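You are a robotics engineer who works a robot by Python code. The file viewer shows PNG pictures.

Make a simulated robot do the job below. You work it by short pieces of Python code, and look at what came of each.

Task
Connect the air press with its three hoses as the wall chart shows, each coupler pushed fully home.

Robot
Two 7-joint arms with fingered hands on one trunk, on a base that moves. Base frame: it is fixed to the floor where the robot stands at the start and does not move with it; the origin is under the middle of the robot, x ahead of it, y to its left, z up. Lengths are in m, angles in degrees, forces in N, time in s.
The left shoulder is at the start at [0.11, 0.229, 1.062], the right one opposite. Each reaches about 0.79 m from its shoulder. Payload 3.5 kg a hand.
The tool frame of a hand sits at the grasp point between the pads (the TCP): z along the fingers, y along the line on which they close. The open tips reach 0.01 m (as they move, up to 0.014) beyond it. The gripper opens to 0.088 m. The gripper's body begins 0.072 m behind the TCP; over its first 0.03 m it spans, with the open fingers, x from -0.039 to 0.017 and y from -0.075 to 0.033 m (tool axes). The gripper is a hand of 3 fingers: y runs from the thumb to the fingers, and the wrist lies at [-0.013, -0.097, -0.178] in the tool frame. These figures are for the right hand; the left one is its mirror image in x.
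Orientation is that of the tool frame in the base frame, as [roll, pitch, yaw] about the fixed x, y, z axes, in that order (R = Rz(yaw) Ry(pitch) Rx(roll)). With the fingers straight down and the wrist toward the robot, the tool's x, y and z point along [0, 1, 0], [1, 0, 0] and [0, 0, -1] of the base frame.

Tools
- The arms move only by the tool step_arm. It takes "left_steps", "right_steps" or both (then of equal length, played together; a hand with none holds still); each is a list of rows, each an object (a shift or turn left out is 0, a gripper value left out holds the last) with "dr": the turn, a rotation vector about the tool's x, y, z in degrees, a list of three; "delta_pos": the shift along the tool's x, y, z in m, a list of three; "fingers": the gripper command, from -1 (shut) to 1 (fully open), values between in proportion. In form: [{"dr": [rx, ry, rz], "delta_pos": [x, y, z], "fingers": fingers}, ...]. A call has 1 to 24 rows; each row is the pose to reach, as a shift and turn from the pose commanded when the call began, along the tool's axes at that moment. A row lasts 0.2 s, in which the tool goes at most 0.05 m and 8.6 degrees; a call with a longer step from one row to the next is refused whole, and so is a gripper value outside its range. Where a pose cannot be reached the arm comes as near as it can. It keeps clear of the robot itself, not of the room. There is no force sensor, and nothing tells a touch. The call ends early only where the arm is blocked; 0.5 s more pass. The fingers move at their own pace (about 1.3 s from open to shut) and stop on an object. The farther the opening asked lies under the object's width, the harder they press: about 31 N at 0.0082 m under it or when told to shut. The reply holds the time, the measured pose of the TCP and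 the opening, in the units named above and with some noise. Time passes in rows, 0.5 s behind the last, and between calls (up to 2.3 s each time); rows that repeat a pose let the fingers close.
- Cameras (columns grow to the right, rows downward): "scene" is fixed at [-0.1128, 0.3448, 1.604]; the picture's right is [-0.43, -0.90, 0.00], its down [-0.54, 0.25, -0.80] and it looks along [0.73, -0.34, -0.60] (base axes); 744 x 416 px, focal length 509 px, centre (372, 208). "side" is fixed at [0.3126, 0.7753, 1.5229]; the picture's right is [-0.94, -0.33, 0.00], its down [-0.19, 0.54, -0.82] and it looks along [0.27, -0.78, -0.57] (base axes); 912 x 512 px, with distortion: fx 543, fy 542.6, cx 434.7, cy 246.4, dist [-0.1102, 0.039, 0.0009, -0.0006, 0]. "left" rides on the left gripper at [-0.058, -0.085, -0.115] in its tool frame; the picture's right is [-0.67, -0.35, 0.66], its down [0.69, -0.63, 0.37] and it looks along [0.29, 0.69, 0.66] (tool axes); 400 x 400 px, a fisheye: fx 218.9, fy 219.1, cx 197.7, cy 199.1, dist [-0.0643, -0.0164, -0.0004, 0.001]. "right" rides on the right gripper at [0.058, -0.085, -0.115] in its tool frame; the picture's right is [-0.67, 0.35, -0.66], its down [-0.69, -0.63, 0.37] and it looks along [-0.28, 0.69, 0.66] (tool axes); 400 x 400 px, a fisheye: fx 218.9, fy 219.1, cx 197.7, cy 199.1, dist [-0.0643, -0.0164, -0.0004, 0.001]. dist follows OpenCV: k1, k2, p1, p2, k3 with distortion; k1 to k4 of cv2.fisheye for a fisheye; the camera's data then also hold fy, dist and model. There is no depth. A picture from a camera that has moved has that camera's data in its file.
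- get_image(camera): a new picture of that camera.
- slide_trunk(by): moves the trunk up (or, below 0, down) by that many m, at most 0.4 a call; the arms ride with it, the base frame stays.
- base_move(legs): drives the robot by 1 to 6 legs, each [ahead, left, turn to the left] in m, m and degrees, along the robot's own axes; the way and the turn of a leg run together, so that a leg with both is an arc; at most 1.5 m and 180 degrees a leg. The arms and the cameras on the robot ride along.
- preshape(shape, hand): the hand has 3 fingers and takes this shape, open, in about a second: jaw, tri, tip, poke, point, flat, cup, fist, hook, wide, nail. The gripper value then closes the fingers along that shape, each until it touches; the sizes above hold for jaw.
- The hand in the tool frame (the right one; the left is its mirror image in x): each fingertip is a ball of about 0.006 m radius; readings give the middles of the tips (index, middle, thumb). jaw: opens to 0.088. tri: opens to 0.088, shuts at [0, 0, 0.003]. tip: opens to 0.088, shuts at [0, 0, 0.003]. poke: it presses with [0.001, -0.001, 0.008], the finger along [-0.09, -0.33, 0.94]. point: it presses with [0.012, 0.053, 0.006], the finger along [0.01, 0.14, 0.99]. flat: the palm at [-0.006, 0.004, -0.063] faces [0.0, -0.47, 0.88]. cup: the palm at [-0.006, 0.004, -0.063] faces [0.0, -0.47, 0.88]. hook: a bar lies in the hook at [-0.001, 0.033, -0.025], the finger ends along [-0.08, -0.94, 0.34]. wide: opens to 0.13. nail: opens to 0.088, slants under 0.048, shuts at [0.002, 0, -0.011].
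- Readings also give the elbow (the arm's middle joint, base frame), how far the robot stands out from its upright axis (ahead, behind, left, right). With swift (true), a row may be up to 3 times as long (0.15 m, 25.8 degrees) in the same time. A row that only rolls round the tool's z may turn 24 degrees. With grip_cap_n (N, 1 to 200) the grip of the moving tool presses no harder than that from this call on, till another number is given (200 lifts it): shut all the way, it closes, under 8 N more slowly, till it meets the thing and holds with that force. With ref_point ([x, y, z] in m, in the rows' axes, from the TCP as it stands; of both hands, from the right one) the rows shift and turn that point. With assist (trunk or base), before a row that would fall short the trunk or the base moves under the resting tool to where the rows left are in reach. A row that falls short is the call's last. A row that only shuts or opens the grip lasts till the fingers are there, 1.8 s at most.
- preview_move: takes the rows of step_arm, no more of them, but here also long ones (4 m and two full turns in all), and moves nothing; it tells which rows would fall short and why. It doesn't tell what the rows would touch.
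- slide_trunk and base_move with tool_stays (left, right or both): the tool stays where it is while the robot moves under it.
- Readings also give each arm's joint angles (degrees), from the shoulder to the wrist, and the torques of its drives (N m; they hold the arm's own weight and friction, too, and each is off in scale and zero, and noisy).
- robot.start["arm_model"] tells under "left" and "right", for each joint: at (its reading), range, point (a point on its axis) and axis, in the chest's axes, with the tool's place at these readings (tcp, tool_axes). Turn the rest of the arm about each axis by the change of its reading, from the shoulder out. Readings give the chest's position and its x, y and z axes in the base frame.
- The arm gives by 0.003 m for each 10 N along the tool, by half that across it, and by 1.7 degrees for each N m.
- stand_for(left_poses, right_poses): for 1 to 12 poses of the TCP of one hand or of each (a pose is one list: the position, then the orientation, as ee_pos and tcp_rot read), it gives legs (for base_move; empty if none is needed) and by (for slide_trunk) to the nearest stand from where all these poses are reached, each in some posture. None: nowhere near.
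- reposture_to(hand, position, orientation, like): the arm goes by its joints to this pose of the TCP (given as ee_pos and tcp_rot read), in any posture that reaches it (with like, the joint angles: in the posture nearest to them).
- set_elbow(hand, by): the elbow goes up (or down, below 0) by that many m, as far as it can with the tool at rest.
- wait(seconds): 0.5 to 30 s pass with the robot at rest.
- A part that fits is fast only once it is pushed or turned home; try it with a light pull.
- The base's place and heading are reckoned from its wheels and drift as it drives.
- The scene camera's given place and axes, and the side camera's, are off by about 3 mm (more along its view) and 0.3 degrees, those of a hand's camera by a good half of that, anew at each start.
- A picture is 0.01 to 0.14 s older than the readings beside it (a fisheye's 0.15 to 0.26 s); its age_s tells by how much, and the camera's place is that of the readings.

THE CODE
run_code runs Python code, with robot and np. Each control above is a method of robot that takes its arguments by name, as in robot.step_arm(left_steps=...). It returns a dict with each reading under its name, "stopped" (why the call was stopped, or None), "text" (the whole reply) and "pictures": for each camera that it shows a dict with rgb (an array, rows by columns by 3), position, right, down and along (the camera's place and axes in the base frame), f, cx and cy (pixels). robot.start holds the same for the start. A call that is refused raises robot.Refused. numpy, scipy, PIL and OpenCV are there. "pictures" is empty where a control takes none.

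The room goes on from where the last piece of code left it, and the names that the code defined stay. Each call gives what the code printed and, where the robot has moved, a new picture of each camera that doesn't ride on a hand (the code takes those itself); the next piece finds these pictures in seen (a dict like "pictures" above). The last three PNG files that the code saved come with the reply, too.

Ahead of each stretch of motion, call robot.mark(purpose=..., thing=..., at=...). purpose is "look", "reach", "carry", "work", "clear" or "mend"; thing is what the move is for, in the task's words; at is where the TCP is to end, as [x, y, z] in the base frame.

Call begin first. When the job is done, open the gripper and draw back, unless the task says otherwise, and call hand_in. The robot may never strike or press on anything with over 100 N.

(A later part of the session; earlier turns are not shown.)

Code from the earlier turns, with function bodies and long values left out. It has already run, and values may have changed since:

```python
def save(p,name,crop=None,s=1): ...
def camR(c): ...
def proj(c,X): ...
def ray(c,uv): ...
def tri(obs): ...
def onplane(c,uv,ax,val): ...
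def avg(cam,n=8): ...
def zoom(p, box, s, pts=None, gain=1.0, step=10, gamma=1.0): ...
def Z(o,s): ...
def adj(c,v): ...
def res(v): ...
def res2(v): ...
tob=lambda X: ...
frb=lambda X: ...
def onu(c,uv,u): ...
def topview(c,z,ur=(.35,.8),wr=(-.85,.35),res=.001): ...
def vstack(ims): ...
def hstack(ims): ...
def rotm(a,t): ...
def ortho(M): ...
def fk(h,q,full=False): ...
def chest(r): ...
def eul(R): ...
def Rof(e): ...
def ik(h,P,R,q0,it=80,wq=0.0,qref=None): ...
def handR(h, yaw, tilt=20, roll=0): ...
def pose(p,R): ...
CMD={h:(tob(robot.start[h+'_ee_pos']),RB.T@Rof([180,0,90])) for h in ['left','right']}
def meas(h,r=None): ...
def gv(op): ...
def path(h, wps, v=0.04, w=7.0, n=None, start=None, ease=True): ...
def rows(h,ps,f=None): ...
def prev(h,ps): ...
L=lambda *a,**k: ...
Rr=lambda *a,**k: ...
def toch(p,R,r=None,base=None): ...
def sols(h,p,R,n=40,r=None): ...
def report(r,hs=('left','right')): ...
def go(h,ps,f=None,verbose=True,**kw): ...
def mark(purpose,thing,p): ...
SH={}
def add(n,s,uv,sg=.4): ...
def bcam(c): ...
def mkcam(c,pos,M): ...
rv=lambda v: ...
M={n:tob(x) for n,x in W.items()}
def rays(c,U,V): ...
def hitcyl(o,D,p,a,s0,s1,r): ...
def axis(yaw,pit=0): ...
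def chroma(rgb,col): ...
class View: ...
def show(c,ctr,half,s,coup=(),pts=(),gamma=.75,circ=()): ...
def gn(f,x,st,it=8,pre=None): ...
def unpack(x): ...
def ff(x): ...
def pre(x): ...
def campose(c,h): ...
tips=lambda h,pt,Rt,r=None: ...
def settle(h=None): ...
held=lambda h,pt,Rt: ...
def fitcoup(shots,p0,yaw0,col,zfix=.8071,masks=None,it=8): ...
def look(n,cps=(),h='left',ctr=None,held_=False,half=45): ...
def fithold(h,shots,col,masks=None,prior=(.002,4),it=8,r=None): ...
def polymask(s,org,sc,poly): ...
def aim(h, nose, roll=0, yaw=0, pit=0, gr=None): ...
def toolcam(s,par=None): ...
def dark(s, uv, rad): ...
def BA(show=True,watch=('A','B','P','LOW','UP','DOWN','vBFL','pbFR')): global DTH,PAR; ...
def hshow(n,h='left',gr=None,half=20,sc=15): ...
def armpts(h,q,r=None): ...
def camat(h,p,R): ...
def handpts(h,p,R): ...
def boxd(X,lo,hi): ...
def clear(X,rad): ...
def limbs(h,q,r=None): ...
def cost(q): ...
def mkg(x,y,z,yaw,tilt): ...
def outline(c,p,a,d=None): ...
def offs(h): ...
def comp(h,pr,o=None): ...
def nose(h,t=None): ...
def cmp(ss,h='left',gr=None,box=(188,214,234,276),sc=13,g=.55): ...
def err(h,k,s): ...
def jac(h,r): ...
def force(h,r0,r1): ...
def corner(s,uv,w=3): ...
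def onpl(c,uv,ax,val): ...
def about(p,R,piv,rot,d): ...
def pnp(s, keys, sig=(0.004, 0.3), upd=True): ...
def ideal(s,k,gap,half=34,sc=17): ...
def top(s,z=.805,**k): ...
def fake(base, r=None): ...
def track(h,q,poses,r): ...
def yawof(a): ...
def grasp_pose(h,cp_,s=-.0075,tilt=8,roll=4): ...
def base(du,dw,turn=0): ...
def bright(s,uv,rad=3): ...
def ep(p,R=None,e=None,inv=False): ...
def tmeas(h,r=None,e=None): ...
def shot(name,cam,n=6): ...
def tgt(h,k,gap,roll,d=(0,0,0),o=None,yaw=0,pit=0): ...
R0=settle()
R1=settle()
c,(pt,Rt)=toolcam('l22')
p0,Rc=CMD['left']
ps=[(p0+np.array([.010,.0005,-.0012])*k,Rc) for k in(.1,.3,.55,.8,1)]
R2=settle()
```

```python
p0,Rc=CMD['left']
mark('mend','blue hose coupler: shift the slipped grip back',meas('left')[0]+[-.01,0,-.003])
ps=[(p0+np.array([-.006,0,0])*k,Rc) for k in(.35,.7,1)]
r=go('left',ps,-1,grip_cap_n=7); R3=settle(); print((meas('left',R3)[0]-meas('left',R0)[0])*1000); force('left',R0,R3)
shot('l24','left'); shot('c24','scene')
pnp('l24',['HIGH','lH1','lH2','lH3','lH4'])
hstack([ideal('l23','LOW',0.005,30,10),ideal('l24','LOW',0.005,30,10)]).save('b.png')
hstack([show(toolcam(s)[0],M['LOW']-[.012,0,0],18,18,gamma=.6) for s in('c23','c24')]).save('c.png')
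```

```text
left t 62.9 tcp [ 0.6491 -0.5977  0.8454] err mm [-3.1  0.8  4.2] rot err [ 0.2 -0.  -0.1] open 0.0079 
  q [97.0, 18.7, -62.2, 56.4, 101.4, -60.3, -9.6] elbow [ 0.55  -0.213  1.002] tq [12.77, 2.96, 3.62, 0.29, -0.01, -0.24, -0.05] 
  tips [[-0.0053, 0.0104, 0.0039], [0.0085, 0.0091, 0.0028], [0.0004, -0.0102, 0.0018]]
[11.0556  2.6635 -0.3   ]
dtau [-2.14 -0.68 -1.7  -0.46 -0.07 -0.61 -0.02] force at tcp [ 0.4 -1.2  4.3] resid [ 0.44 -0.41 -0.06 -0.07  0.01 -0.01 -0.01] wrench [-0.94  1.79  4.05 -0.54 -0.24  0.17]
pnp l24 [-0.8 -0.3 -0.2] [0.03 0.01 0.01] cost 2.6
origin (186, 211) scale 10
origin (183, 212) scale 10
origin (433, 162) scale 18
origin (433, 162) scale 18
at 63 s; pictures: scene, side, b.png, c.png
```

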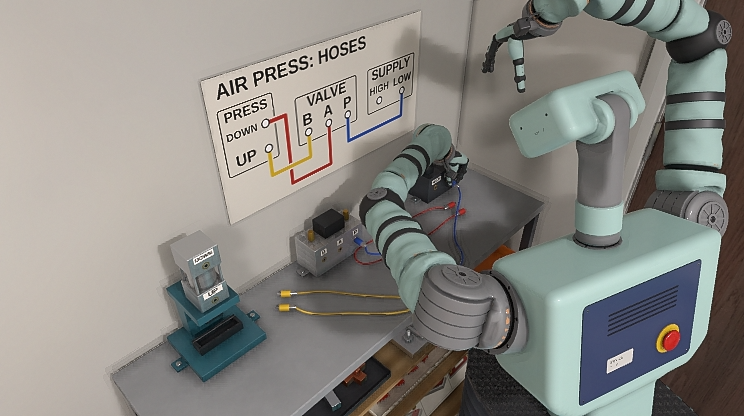

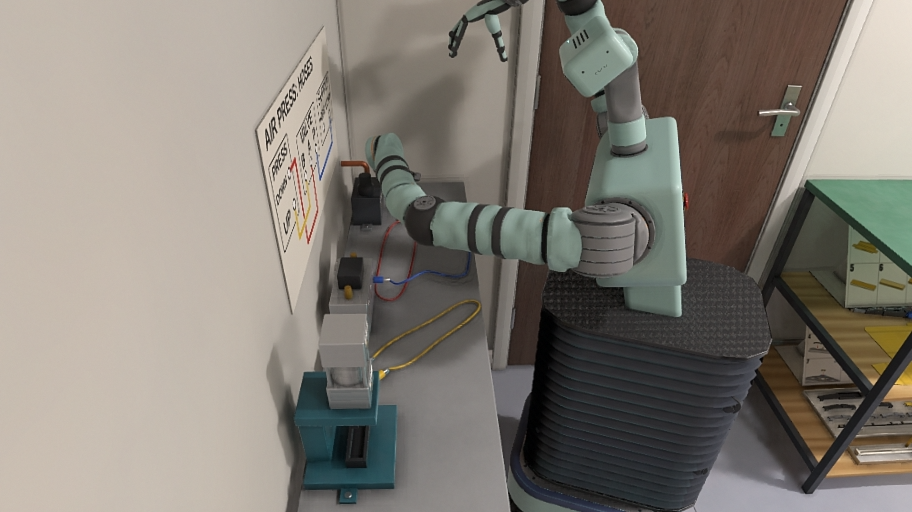

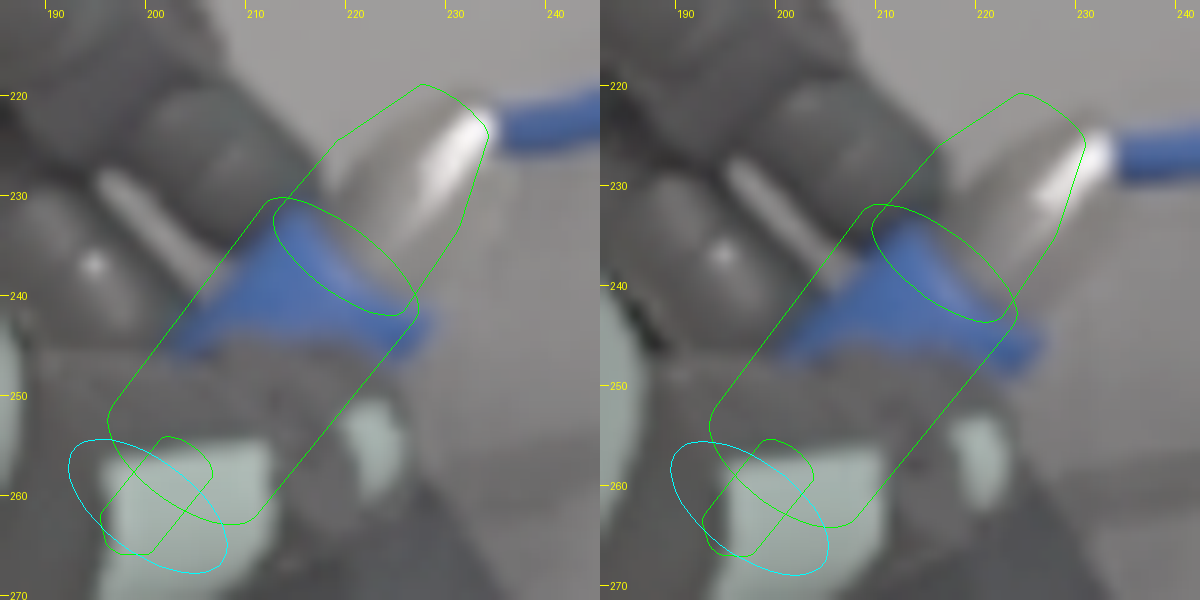

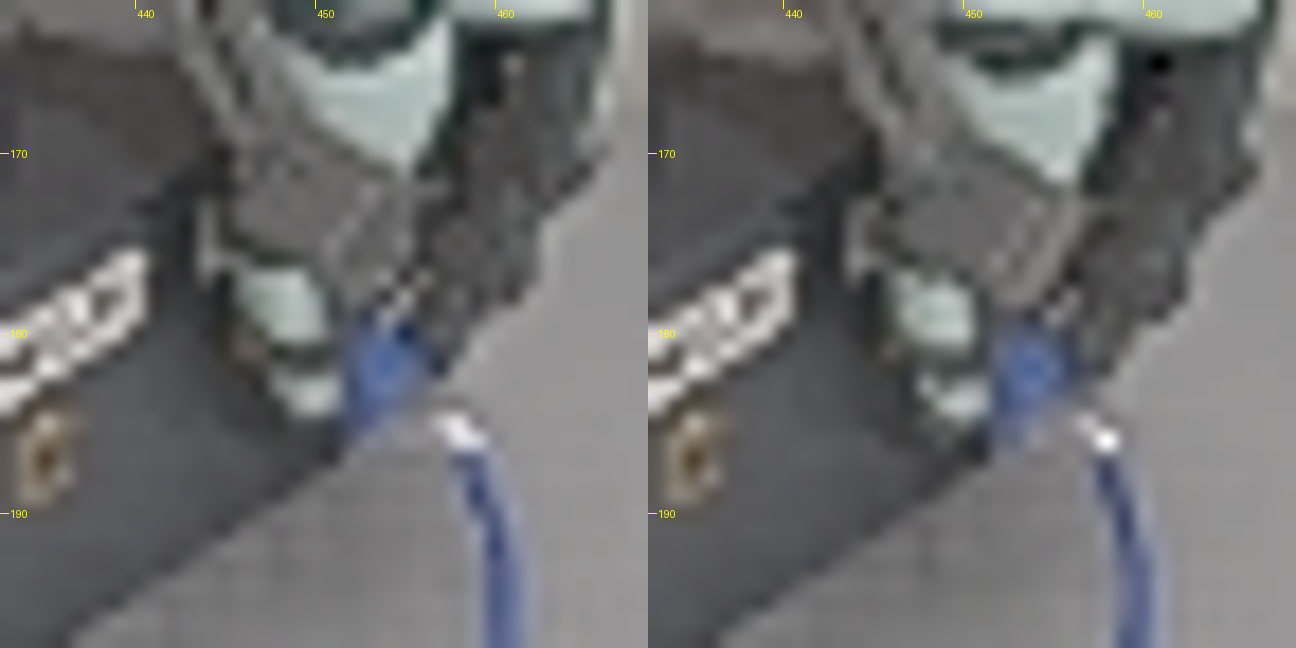

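```python
p0,Rc=CMD['left']
ps=[(p0,Rc)]+[(p0+np.array([-.008,-.001,-.001])*k,Rc) for k in(.5,1)]
r=go('left',ps,gv(.018)); R4=settle(); report(R4,['left']); force('left',R0,R4)
shot('l25','left'); shot('c25','scene')
pnp('l25',['HIGH','lH1','lH2','lH3','lH4'])
print(toolcam('l25')[1][0])
hstack([ideal('l24','LOW',0.005,30,10),ideal('l25','LOW',0.005,30,10)]).save('b.png')
hstack([show(toolcam(s)[0],M['LOW']-[.012,0,0],18,18,gamma=.6) for s in('c24','c25')]).save('c.png')
```

```text
left t 65.3 tcp [ 0.6409 -0.6002  0.8421] err mm [-3.3 -0.8  1.9] rot err [ 0.3 -0.  -0.2] open 0.0163 
  q [96.6, 19.0, -62.9, 58.5, 100.2, -59.9, -7.5] elbow [ 0.55  -0.209  1.002] tq [14.36, 3.16, 5.19, 0.69, 0.06, 0.51, 0.03] 
  tips [[-0.0053, 0.0148, 0.0045], [0.0093, 0.0146, 0.0026], [-0.0001, -0.0149, 0.0031]]
left t 65.8 tcp [ 0.6409 -0.6001  0.842 ] err mm [-3.2 -0.7  1.8] rot err [ 0.3 -0.  -0.2] open 0.0163 
  q [96.6, 19.0, -62.9, 58.5, 100.2, -59.9, -7.6] elbow [ 0.55  -0.209  1.002] tq [14.7, 3.2, 5.33, 0.65, 0.09, 0.51, 0.06] 
  tips [[-0.0053, 0.0148, 0.0045], [0.0093, 0.0146, 0.0026], [-0.0001, -0.0149, 0.0031]]
dtau [-0.08 -0.81 -0.03 -0.39  0.04  0.02  0.05] force at tcp [-0.2  0.8  0.9] resid [ 0.23 -0.54  0.17 -0.35  0.06 -0.01  0.05] wrench [-2.82  5.37  0.64 -0.83 -0.52  0.29]
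pnp l25 [-0.4  1.2 -0.2] [0.03 0.01 0.  ] cost 5.8
[ 0.6422 -0.6016  0.8418]
origin (183, 212) scale 10
origin (174, 220) scale 10
origin (433, 162) scale 18
origin (433, 162) scale 18
at 66 s; pictures: scene, side, b.png, c.png
```

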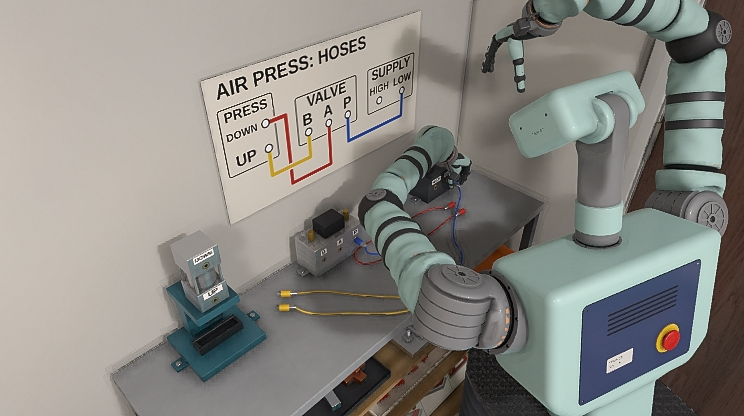

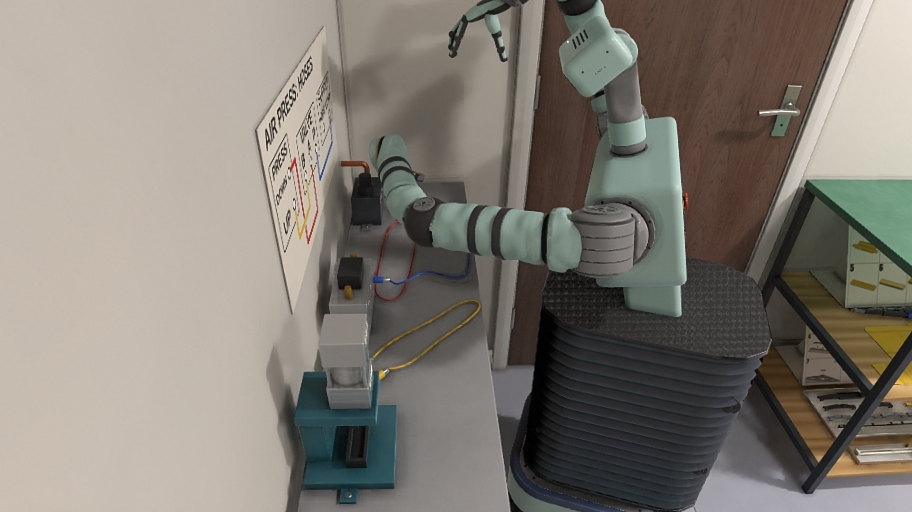

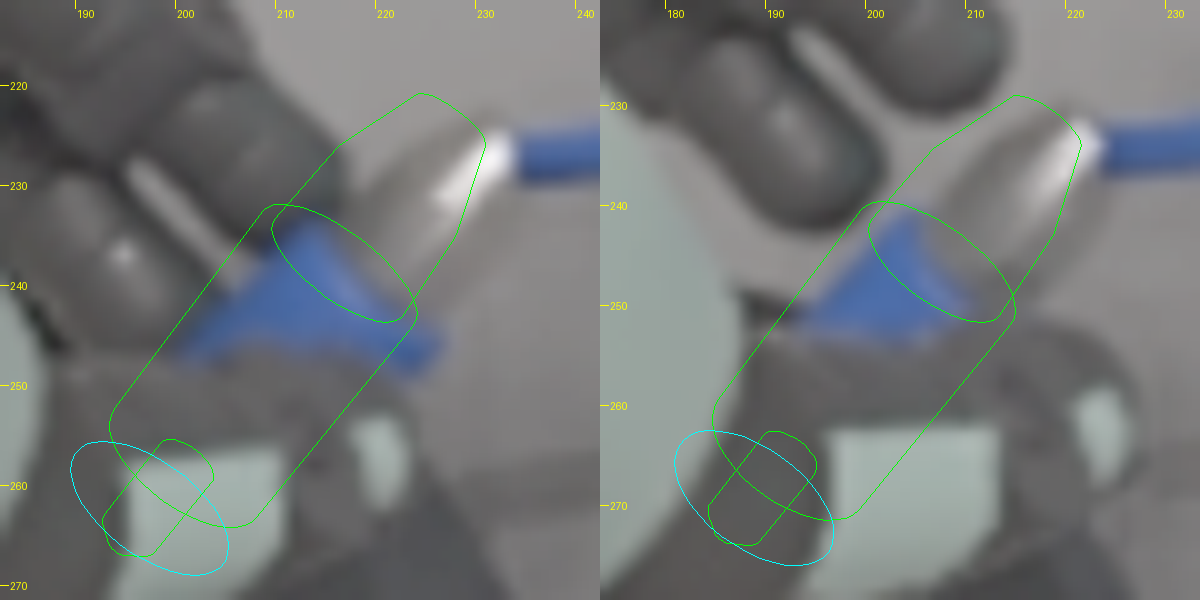

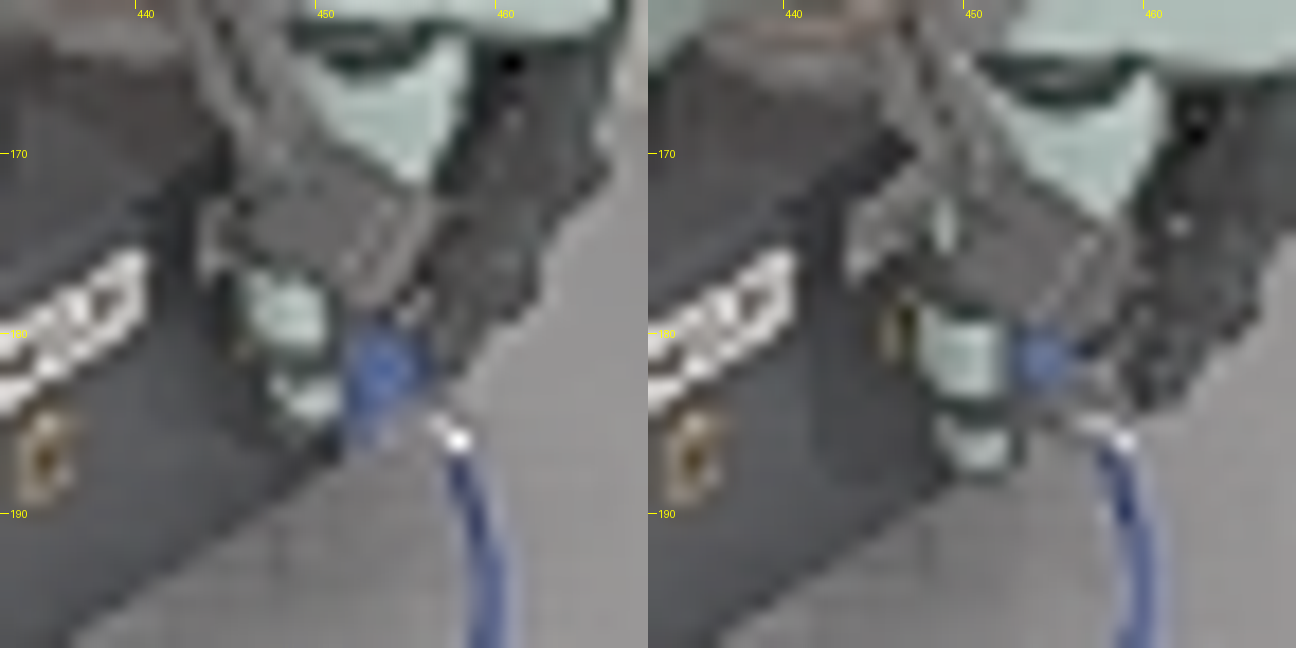

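```python
p0,Rc=CMD['left']
mark('work','blue hose coupler into supply LOW',meas('left')[0]+[.008,0,0])
g0=p0+[0,.0003,-.0005]
ps=[(g0,Rc)]*3+[(g0+np.array([.015,.0028,.001])*k,Rc) for k in(.1,.3,.55,.8,1)]
r=go('left',ps,-1,grip_cap_n=22); R5=settle(); print((meas('left',R5)[0]-meas('left',R4)[0])*1000); force('left',R4,R5)
shot('l26','left'); shot('c26','scene')
pnp('l26',['HIGH','lH1','lH2','lH3','lH4'])
print(toolcam('l26')[1][0])
hstack([ideal('l25','LOW',0.005,30,10),ideal('l26','LOW',0.001,30,10)]).save('b.png')
hstack([show(toolcam(s)[0],M['LOW']-[.012,0,0],18,18,gamma=.6) for s in('c25','c26')]).save('c.png')
```

```text
left t 68.1 tcp [ 0.648  -0.5973  0.8446] err mm [-11.2  -0.9   3.9] rot err [ 0.   0.2 -0.5] open 0.0062 
  q [96.7, 18.1, -61.4, 54.7, 102.4, -60.8, -11.5] elbow [ 0.548 -0.214  1.003] tq [13.52, 11.78, 3.93, -5.11, -2.93, -0.38, -0.59] 
  tips [[-0.0049, 0.0082, 0.0031], [0.0087, 0.0091, 0.0027], [-0.0064, -0.0065, 0.0004]]
[7.2638 2.8137 2.6   ]
dtau [-1.49  9.23 -1.4  -5.36 -2.94 -0.76 -0.57] force at tcp [-15.4  -1.8   3. ] resid [ 0.15  0.34 -0.32  0.56 -0.16 -0.01 -0.06] wrench [-11.38  -6.58   2.99   0.82   0.85  -0.53]
pnp l26 [ 0.3 -1.  -0.1] [ 0.03  0.01 -0.  ] cost 3.6
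[ 0.6501 -0.601   0.8445]
origin (174, 220) scale 10
origin (180, 216) scale 10
origin (433, 162) scale 18
origin (433, 162) scale 18
at 69 s; pictures: scene, side, b.png, c.png
```

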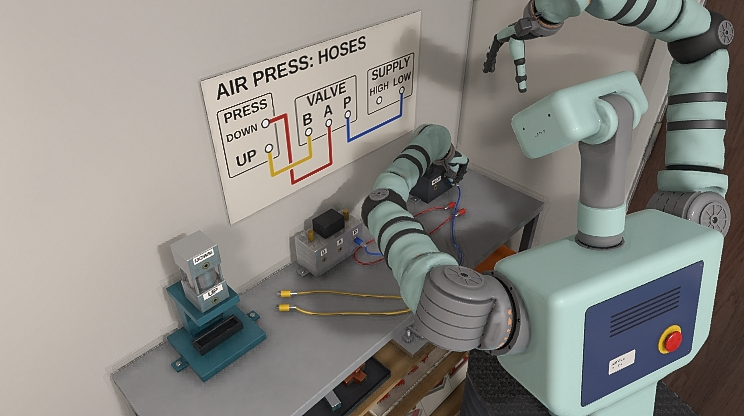

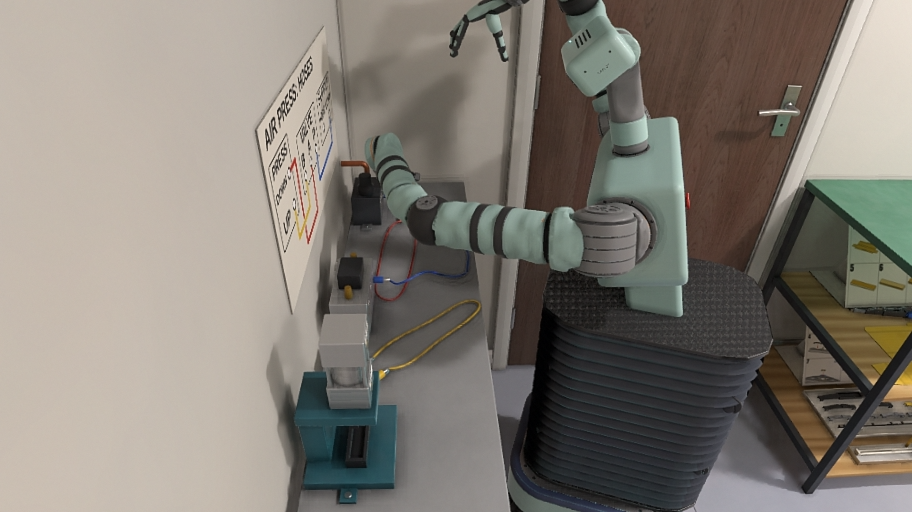

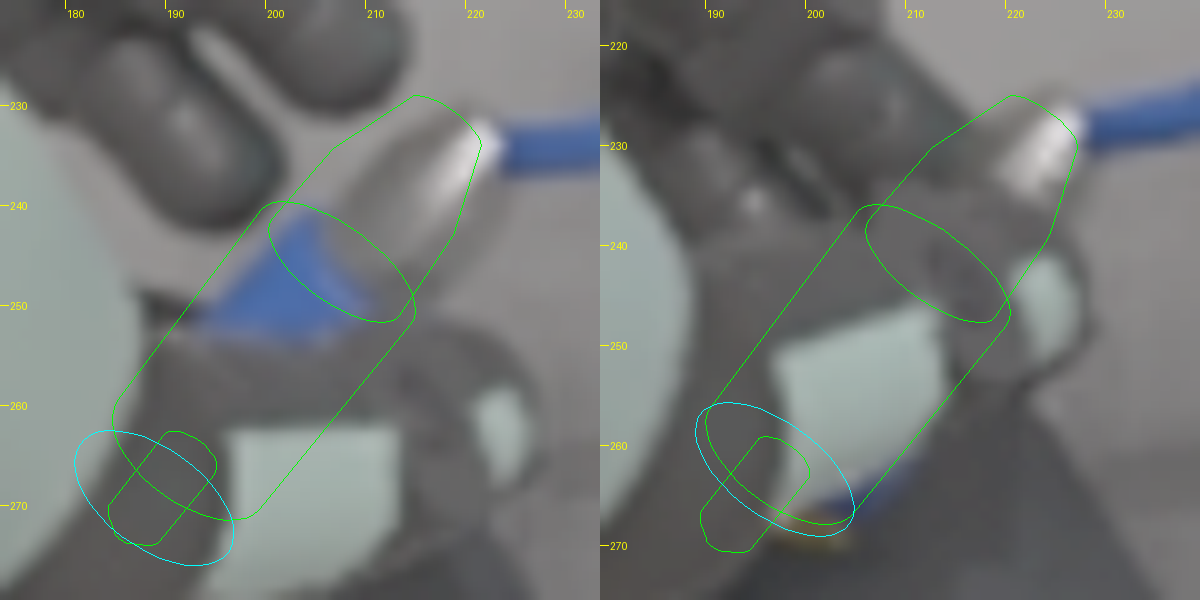

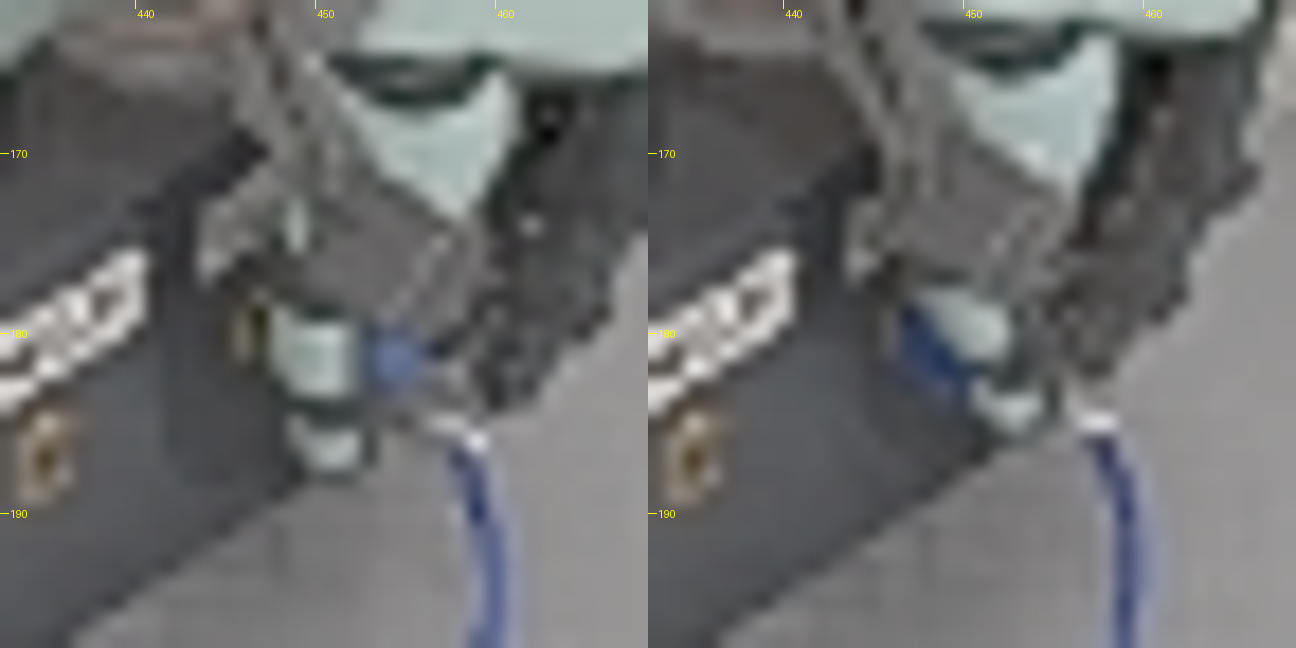

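```python
p0,Rc=CMD['left']
ps=[(p0+np.array([.007,.001,-.0015])*k,Rc) for k in(.3,.65,1)]
r=go('left',ps,-1); R6=settle(); print((meas('left',R6)[0]-meas('left',R5)[0])*1000); force('left',R4,R6)
shot('l27','left'); shot('c27','scene')
pnp('l27',['HIGH','lH1','lH2','lH3','lH4'])
print(toolcam('l27')[1][0])
hstack([ideal('l26','LOW',0.001,30,10),ideal('l27','LOW',0.001,30,10)]).save('b.png')
hstack([show(toolcam(s)[0],M['LOW']-[.012,0,0],18,18,gamma=.6) for s in('c26','c27')]).save('c.png')
```

```text
left t 69.6 tcp [ 0.6527 -0.5979  0.8452] err mm [-13.5  -2.5   6. ] rot err [-0.1  0.1 -0.7] open 0.0066 
  q [96.7, 17.7, -60.6, 52.9, 103.5, -61.4, -13.5] elbow [ 0.548 -0.216  1.002] tq [12.41, 14.83, 3.07, -7.16, -3.92, -0.54, -0.73] 
  tips [[-0.0058, 0.0087, 0.0033], [0.0087, 0.0091, 0.0027], [-0.0079, -0.0061, 0.0017]]
[ 4.6336 -0.4684  0.7   ]
dtau [-2.68 11.87 -2.41 -7.68 -4.11 -1.14 -0.75] force at tcp [-21.1  -2.6   5.9] resid [ 0.62 -0.19 -0.34  0.57 -0.22 -0.03 -0.05] wrench [-17.81  -4.68   5.5    0.27   0.79  -0.53]
pnp l27 [-0.8  0.4  0.8] [0.03 0.01 0.01] cost 3.9
[ 0.6537 -0.6     0.846 ]
origin (180, 216) scale 10
origin (183, 212) scale 10
origin (433, 162) scale 18
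origin (433, 162) scale 18
at 70 s; pictures: scene, side, b.png, c.png
```

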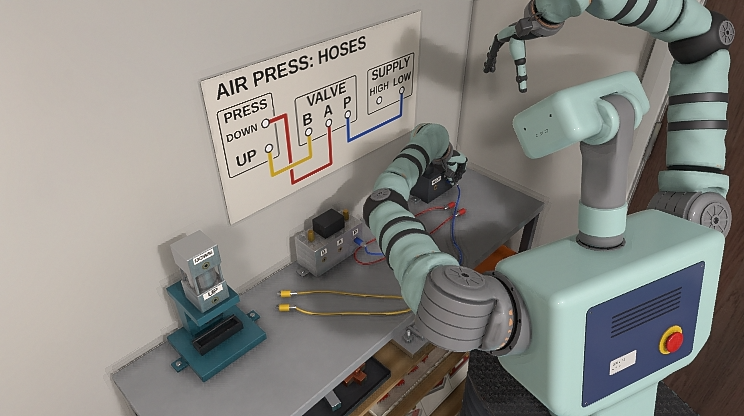

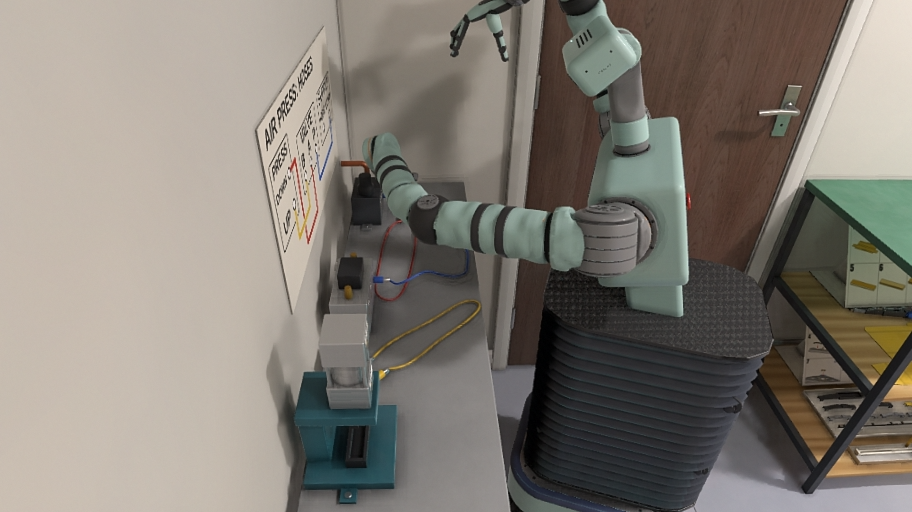

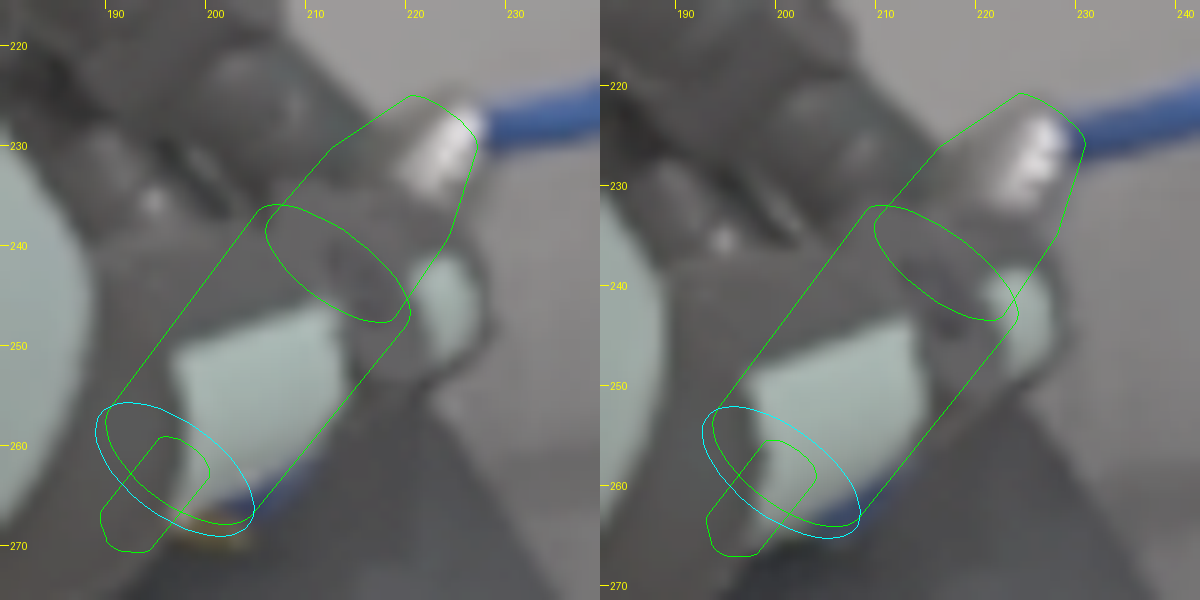

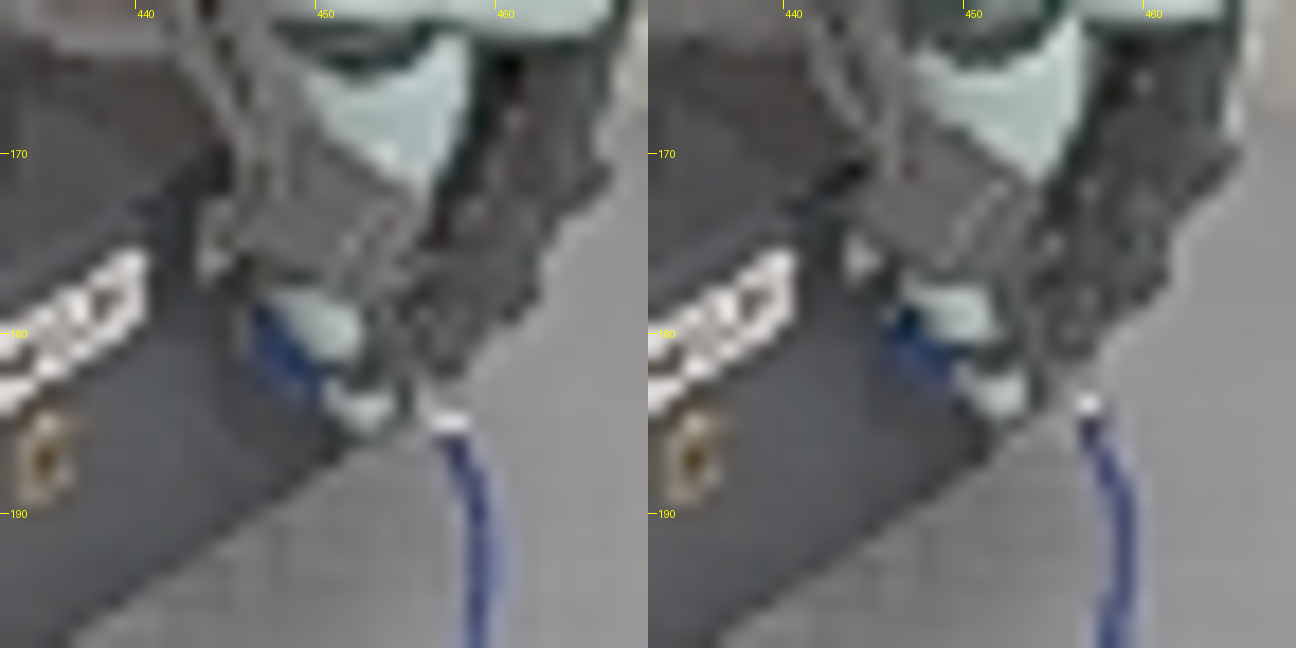

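```python
hstack([ideal(s,'P',0.000,30,7) for s in('l13','l14','l15','l16')]).save('a.png')
hstack([ideal(s,'LOW',0.000,30,10) for s in('l26','l27')]).save('b.png')
shot('s27','side')
hstack([ideal(s,'P',0.000,16,20) for s in('s27','c27')]).save('c.png')
for s in('l13','l14','l15','l16'): print(s,toolcam(s)[1][0],SH[s]['r']['left_fingertips'])
```

```text
origin (186, 211) scale 7
origin (186, 210) scale 7
origin (183, 215) scale 7
origin (204, 223) scale 7
origin (179, 217) scale 10
origin (183, 213) scale 10
origin (364, 263) scale 20
origin (344, 226) scale 20
l13 [ 0.6563 -0.2515  0.8462] [[-0.0056, 0.0105, 0.0043], [0.0101, 0.0077, 0.0027], [-0.0047, -0.0085, 0.0014]]
l14 [ 0.6567 -0.2513  0.8465] [[-0.0058, 0.012, 0.004], [0.0097, 0.0079, 0.0027], [-0.0032, -0.0071, 0.0003]]
l15 [ 0.6525 -0.251   0.846 ] [[-0.0042, 0.0098, 0.0029], [0.0103, 0.0079, 0.0032], [-0.0002, -0.0085, 0.0019]]
l16 [ 0.6368 -0.2359  0.888 ] [[-0.0049, 0.0185, 0.0043], [0.0093, 0.0187, 0.0031], [-0.0003, -0.0185, 0.0024]]
at 70 s; pictures: a.png, b.png, c.png
```

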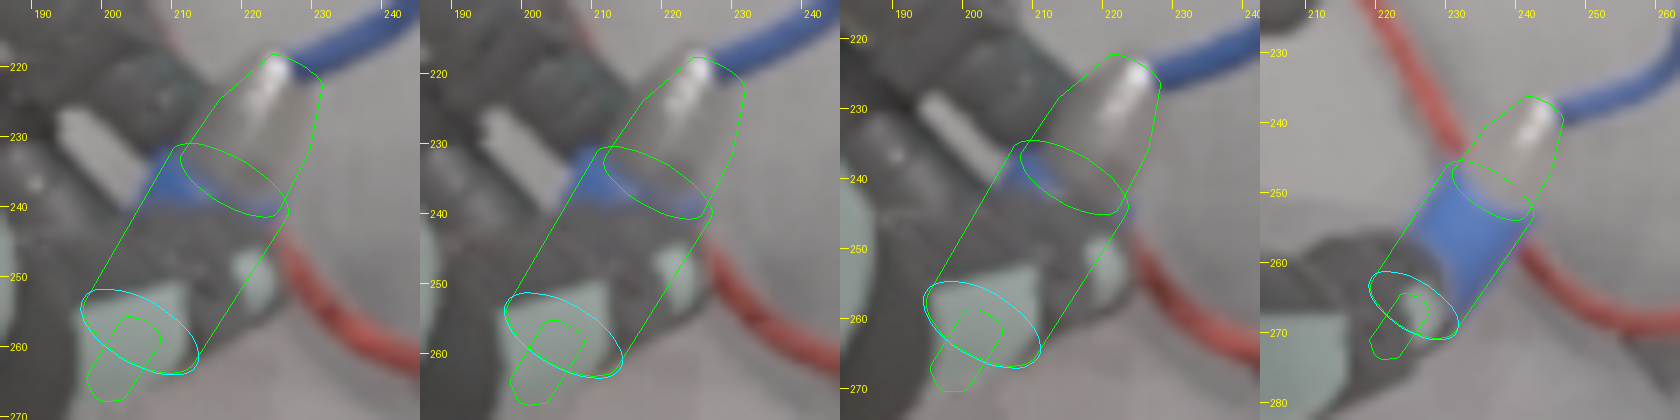

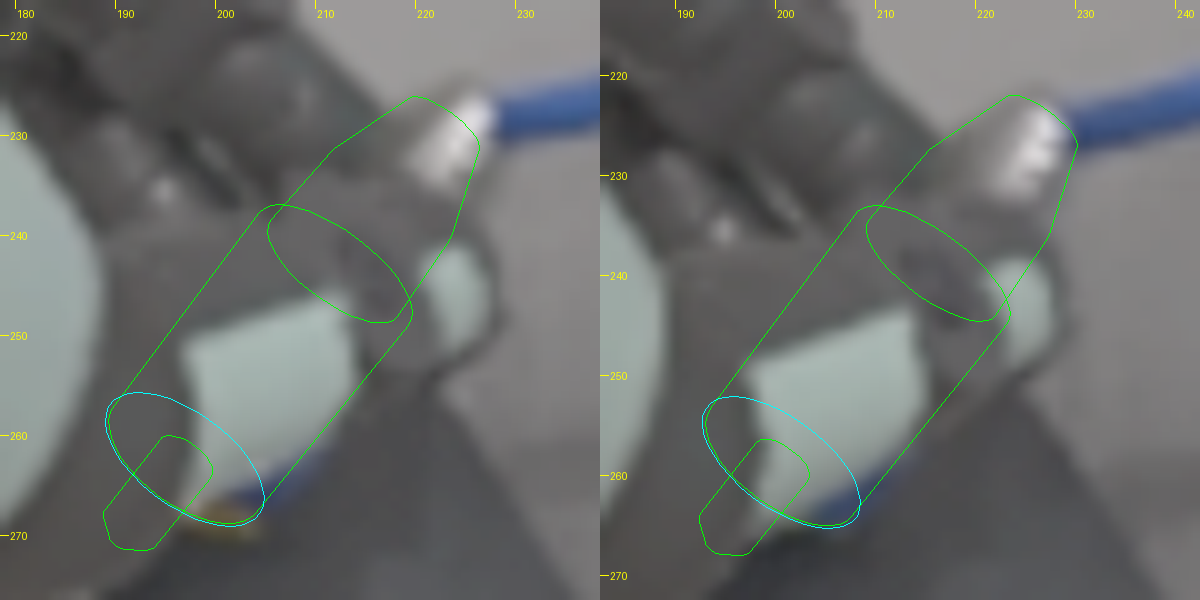

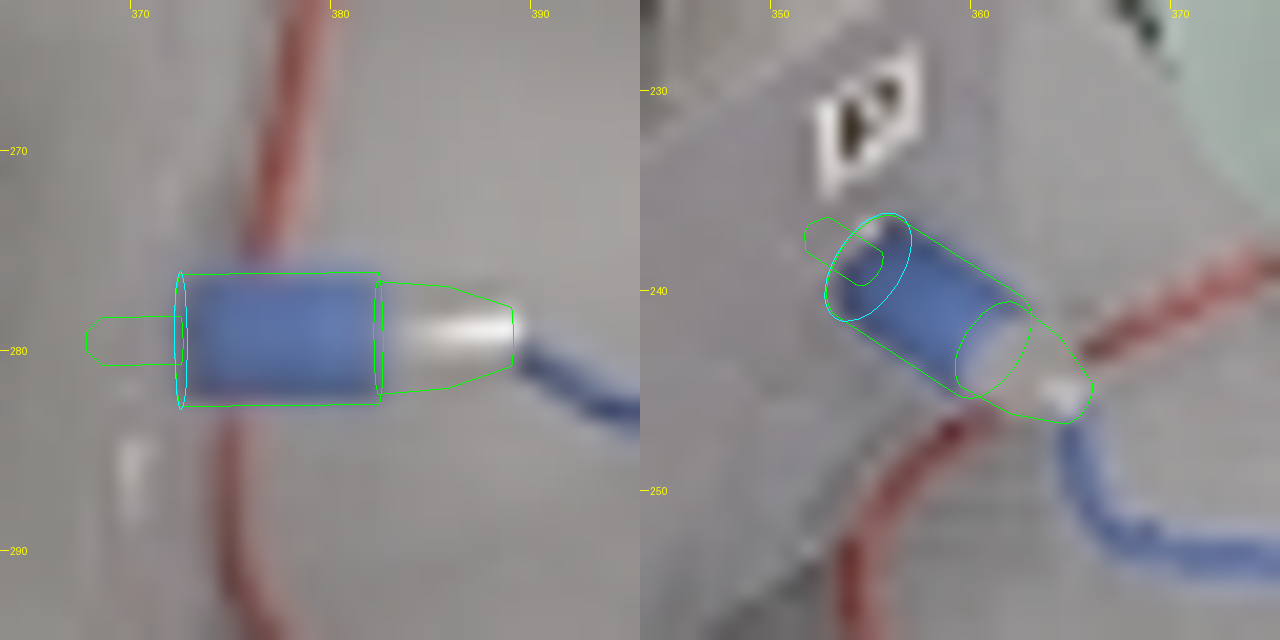

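```python
p0,Rc=CMD['left']
mark('work','light pull on the blue coupler in LOW',meas('left')[0]+[-.008,0,0])
ps=[(p0+np.array([-.024,-.0045,.0012])*k,Rc) for k in(.15,.4,.65,.87,1)]
r=go('left',ps,-1); R7=settle(); print((meas('left',R7)[0]-meas('left',R6)[0])*1000); force('left',R4,R7)
shot('l28','left'); shot('c28','scene')
pnp('l28',['HIGH','lH1','lH2','lH3','lH4'])
print(toolcam('l28')[1][0])
hstack([ideal('l27','LOW',0.000,30,10),ideal('l28','LOW',0.000,30,10)]).save('b.png')
hstack([show(toolcam(s)[0],M['LOW']-[.012,0,0],18,18,gamma=.6) for s in('c27','c28')]).save('c.png')
```

```text
left t 71.5 tcp [ 0.6388 -0.5982  0.8449] err mm [-3.4  1.7  4.5] rot err [ 0.  -0.3 -0.2] open 0.0063 
  q [97.6, 19.6, -64.7, 59.0, 101.1, -58.8, -7.2] elbow [ 0.554 -0.208  1.006] tq [13.0, 2.56, 4.45, 0.45, 0.05, 0.38, -0.04] 
  tips [[-0.0041, 0.0055, 0.0017], [0.0091, 0.0081, 0.0017], [-0.0014, -0.0053, 0.0002]]
[-14.1609   0.4344  -0.8   ]
dtau [-1.63 -0.46 -0.93 -0.06 -0.05 -0.16 -0.08] force at tcp [-0.2  1.   3.1] resid [-0.16  0.09  0.04  0.14  0.01 -0.   -0.07] wrench [ 0.33 -0.26  3.18  0.26  0.09  0.04]
pnp l28 [-0.4 -1.1  0.7] [0.03 0.01 0.  ] cost 1.9
[ 0.64   -0.6012  0.8452]
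origin (183, 213) scale 10
origin (172, 227) scale 10
origin (433, 162) scale 18
origin (433, 162) scale 18
at 72 s; pictures: scene, side, b.png, c.png
```

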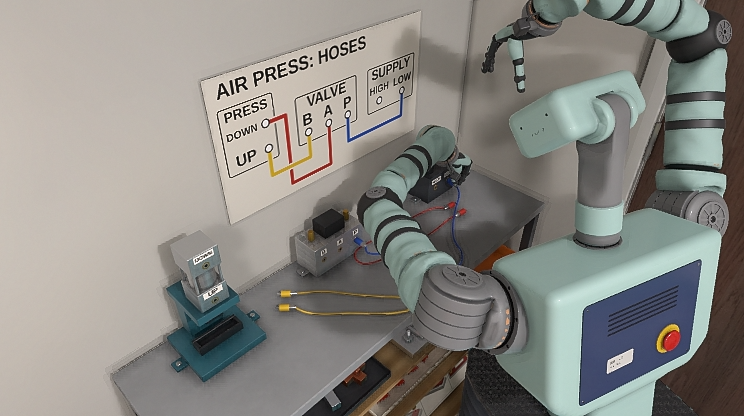

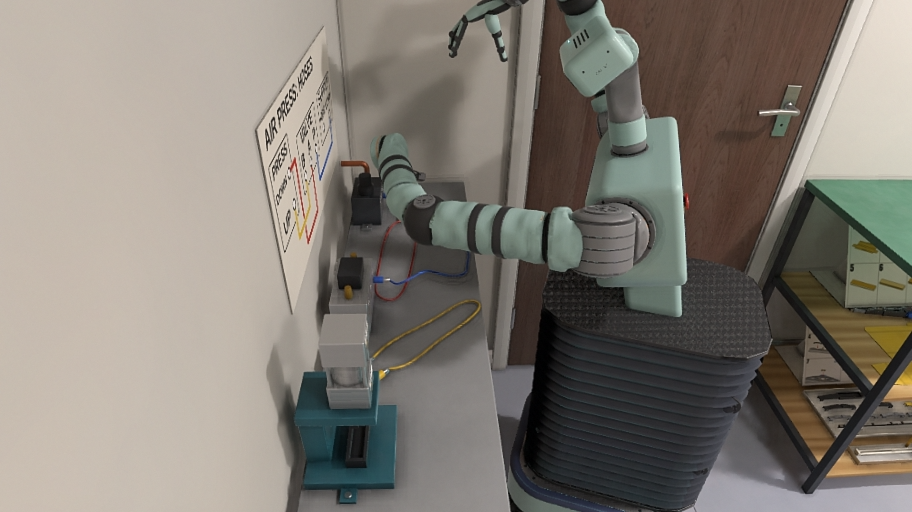

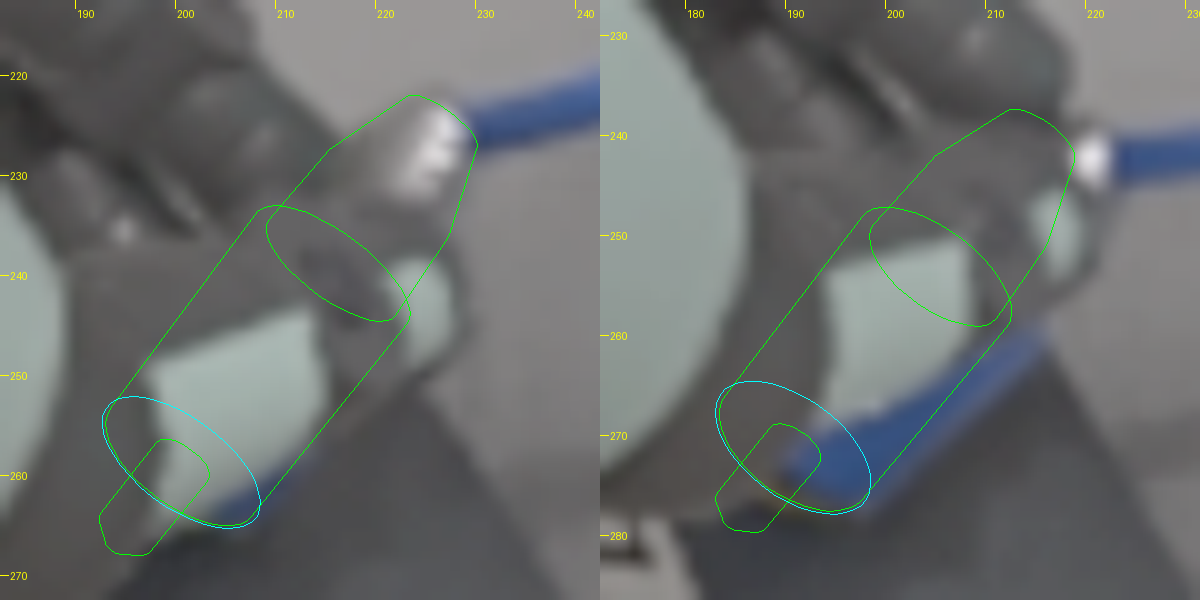

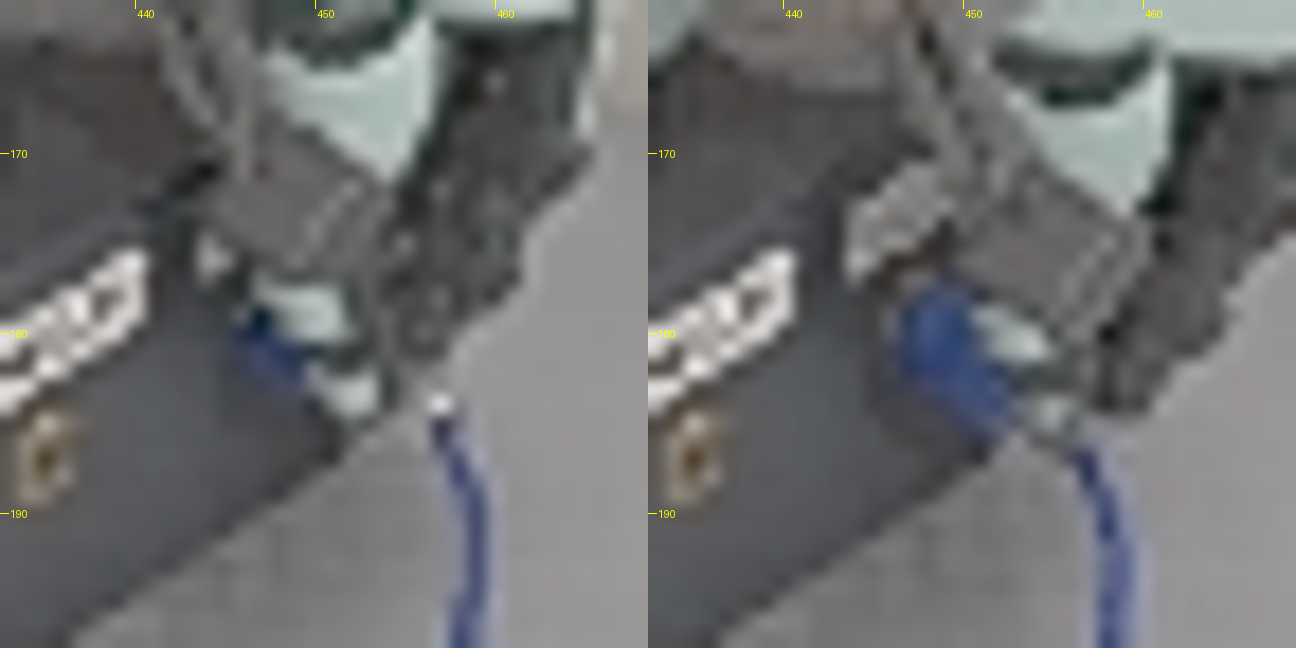

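```python
p0,Rc=CMD['left']
mark('mend','blue coupler in LOW: take its sleeve for the light pull',meas('left')[0]+[.009,0,-.003])
ps=[(p0,Rc)]+[(p0+np.array([.009,0,-.0008])*k,Rc) for k in(.5,1)]
r=go('left',ps,gv(.019)); R8=settle(); report(R8,['left']); force('left',R4,R8)
shot('l29','left'); shot('c29','scene')
pnp('l29',['HIGH','lH1','lH2','lH3','lH4'])
print(toolcam('l29')[1][0])
hstack([ideal('l28','LOW',0.0,30,10),ideal('l29','LOW',0.0,30,10)]).save('b.png')
hstack([show(toolcam(s)[0],M['LOW']-[.012,0,0],18,18,gamma=.6) for s in('c28','c29')]).save('c.png')
```

```text
left t 73.4 tcp [ 0.6488 -0.5987  0.8416] err mm [-2.3  1.1  2. ] rot err [ 0.3  0.1 -0.1] open 0.0196 
  q [97.4, 18.6, -63.8, 55.9, 102.4, -59.2, -10.1] elbow [ 0.549 -0.213  1.009] tq [14.42, 3.32, 5.17, 1.08, -0.03, 0.55, 0.05] 
  tips [[-0.0051, 0.0143, 0.0025], [0.009, 0.0158, 0.0025], [-0.0002, -0.0157, 0.0017]]
left t 73.9 tcp [ 0.6486 -0.5988  0.8416] err mm [-2.6  1.1  2. ] rot err [ 0.3 -0.  -0.1] open 0.0196 
  q [97.4, 18.6, -63.8, 56.0, 102.3, -59.2, -10.1] elbow [ 0.549 -0.213  1.009] tq [15.01, 3.64, 5.24, 0.91, 0.06, 0.49, 0.04] 
  tips [[-0.0051, 0.0143, 0.0025], [0.009, 0.0158, 0.0025], [-0.0002, -0.0157, 0.0017]]
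dtau [ 0.31  0.44 -0.09  0.26 -0.03 -0.02 -0.02] force at tcp [ 0.2 -0.6 -0.6] resid [ 0.11  0.28 -0.22  0.22 -0.05  0.   -0.02] wrench [ 1.85 -2.89 -0.57  0.4   0.35 -0.21]
pnp l29 [-1.9 -0.3  0.6] [0.03 0.   0.  ] cost 7.4
[ 0.6484 -0.6018  0.8422]
origin (172, 227) scale 10
origin (176, 219) scale 10
origin (433, 162) scale 18
origin (433, 162) scale 18
at 74 s; pictures: scene, side, b.png, c.png
```

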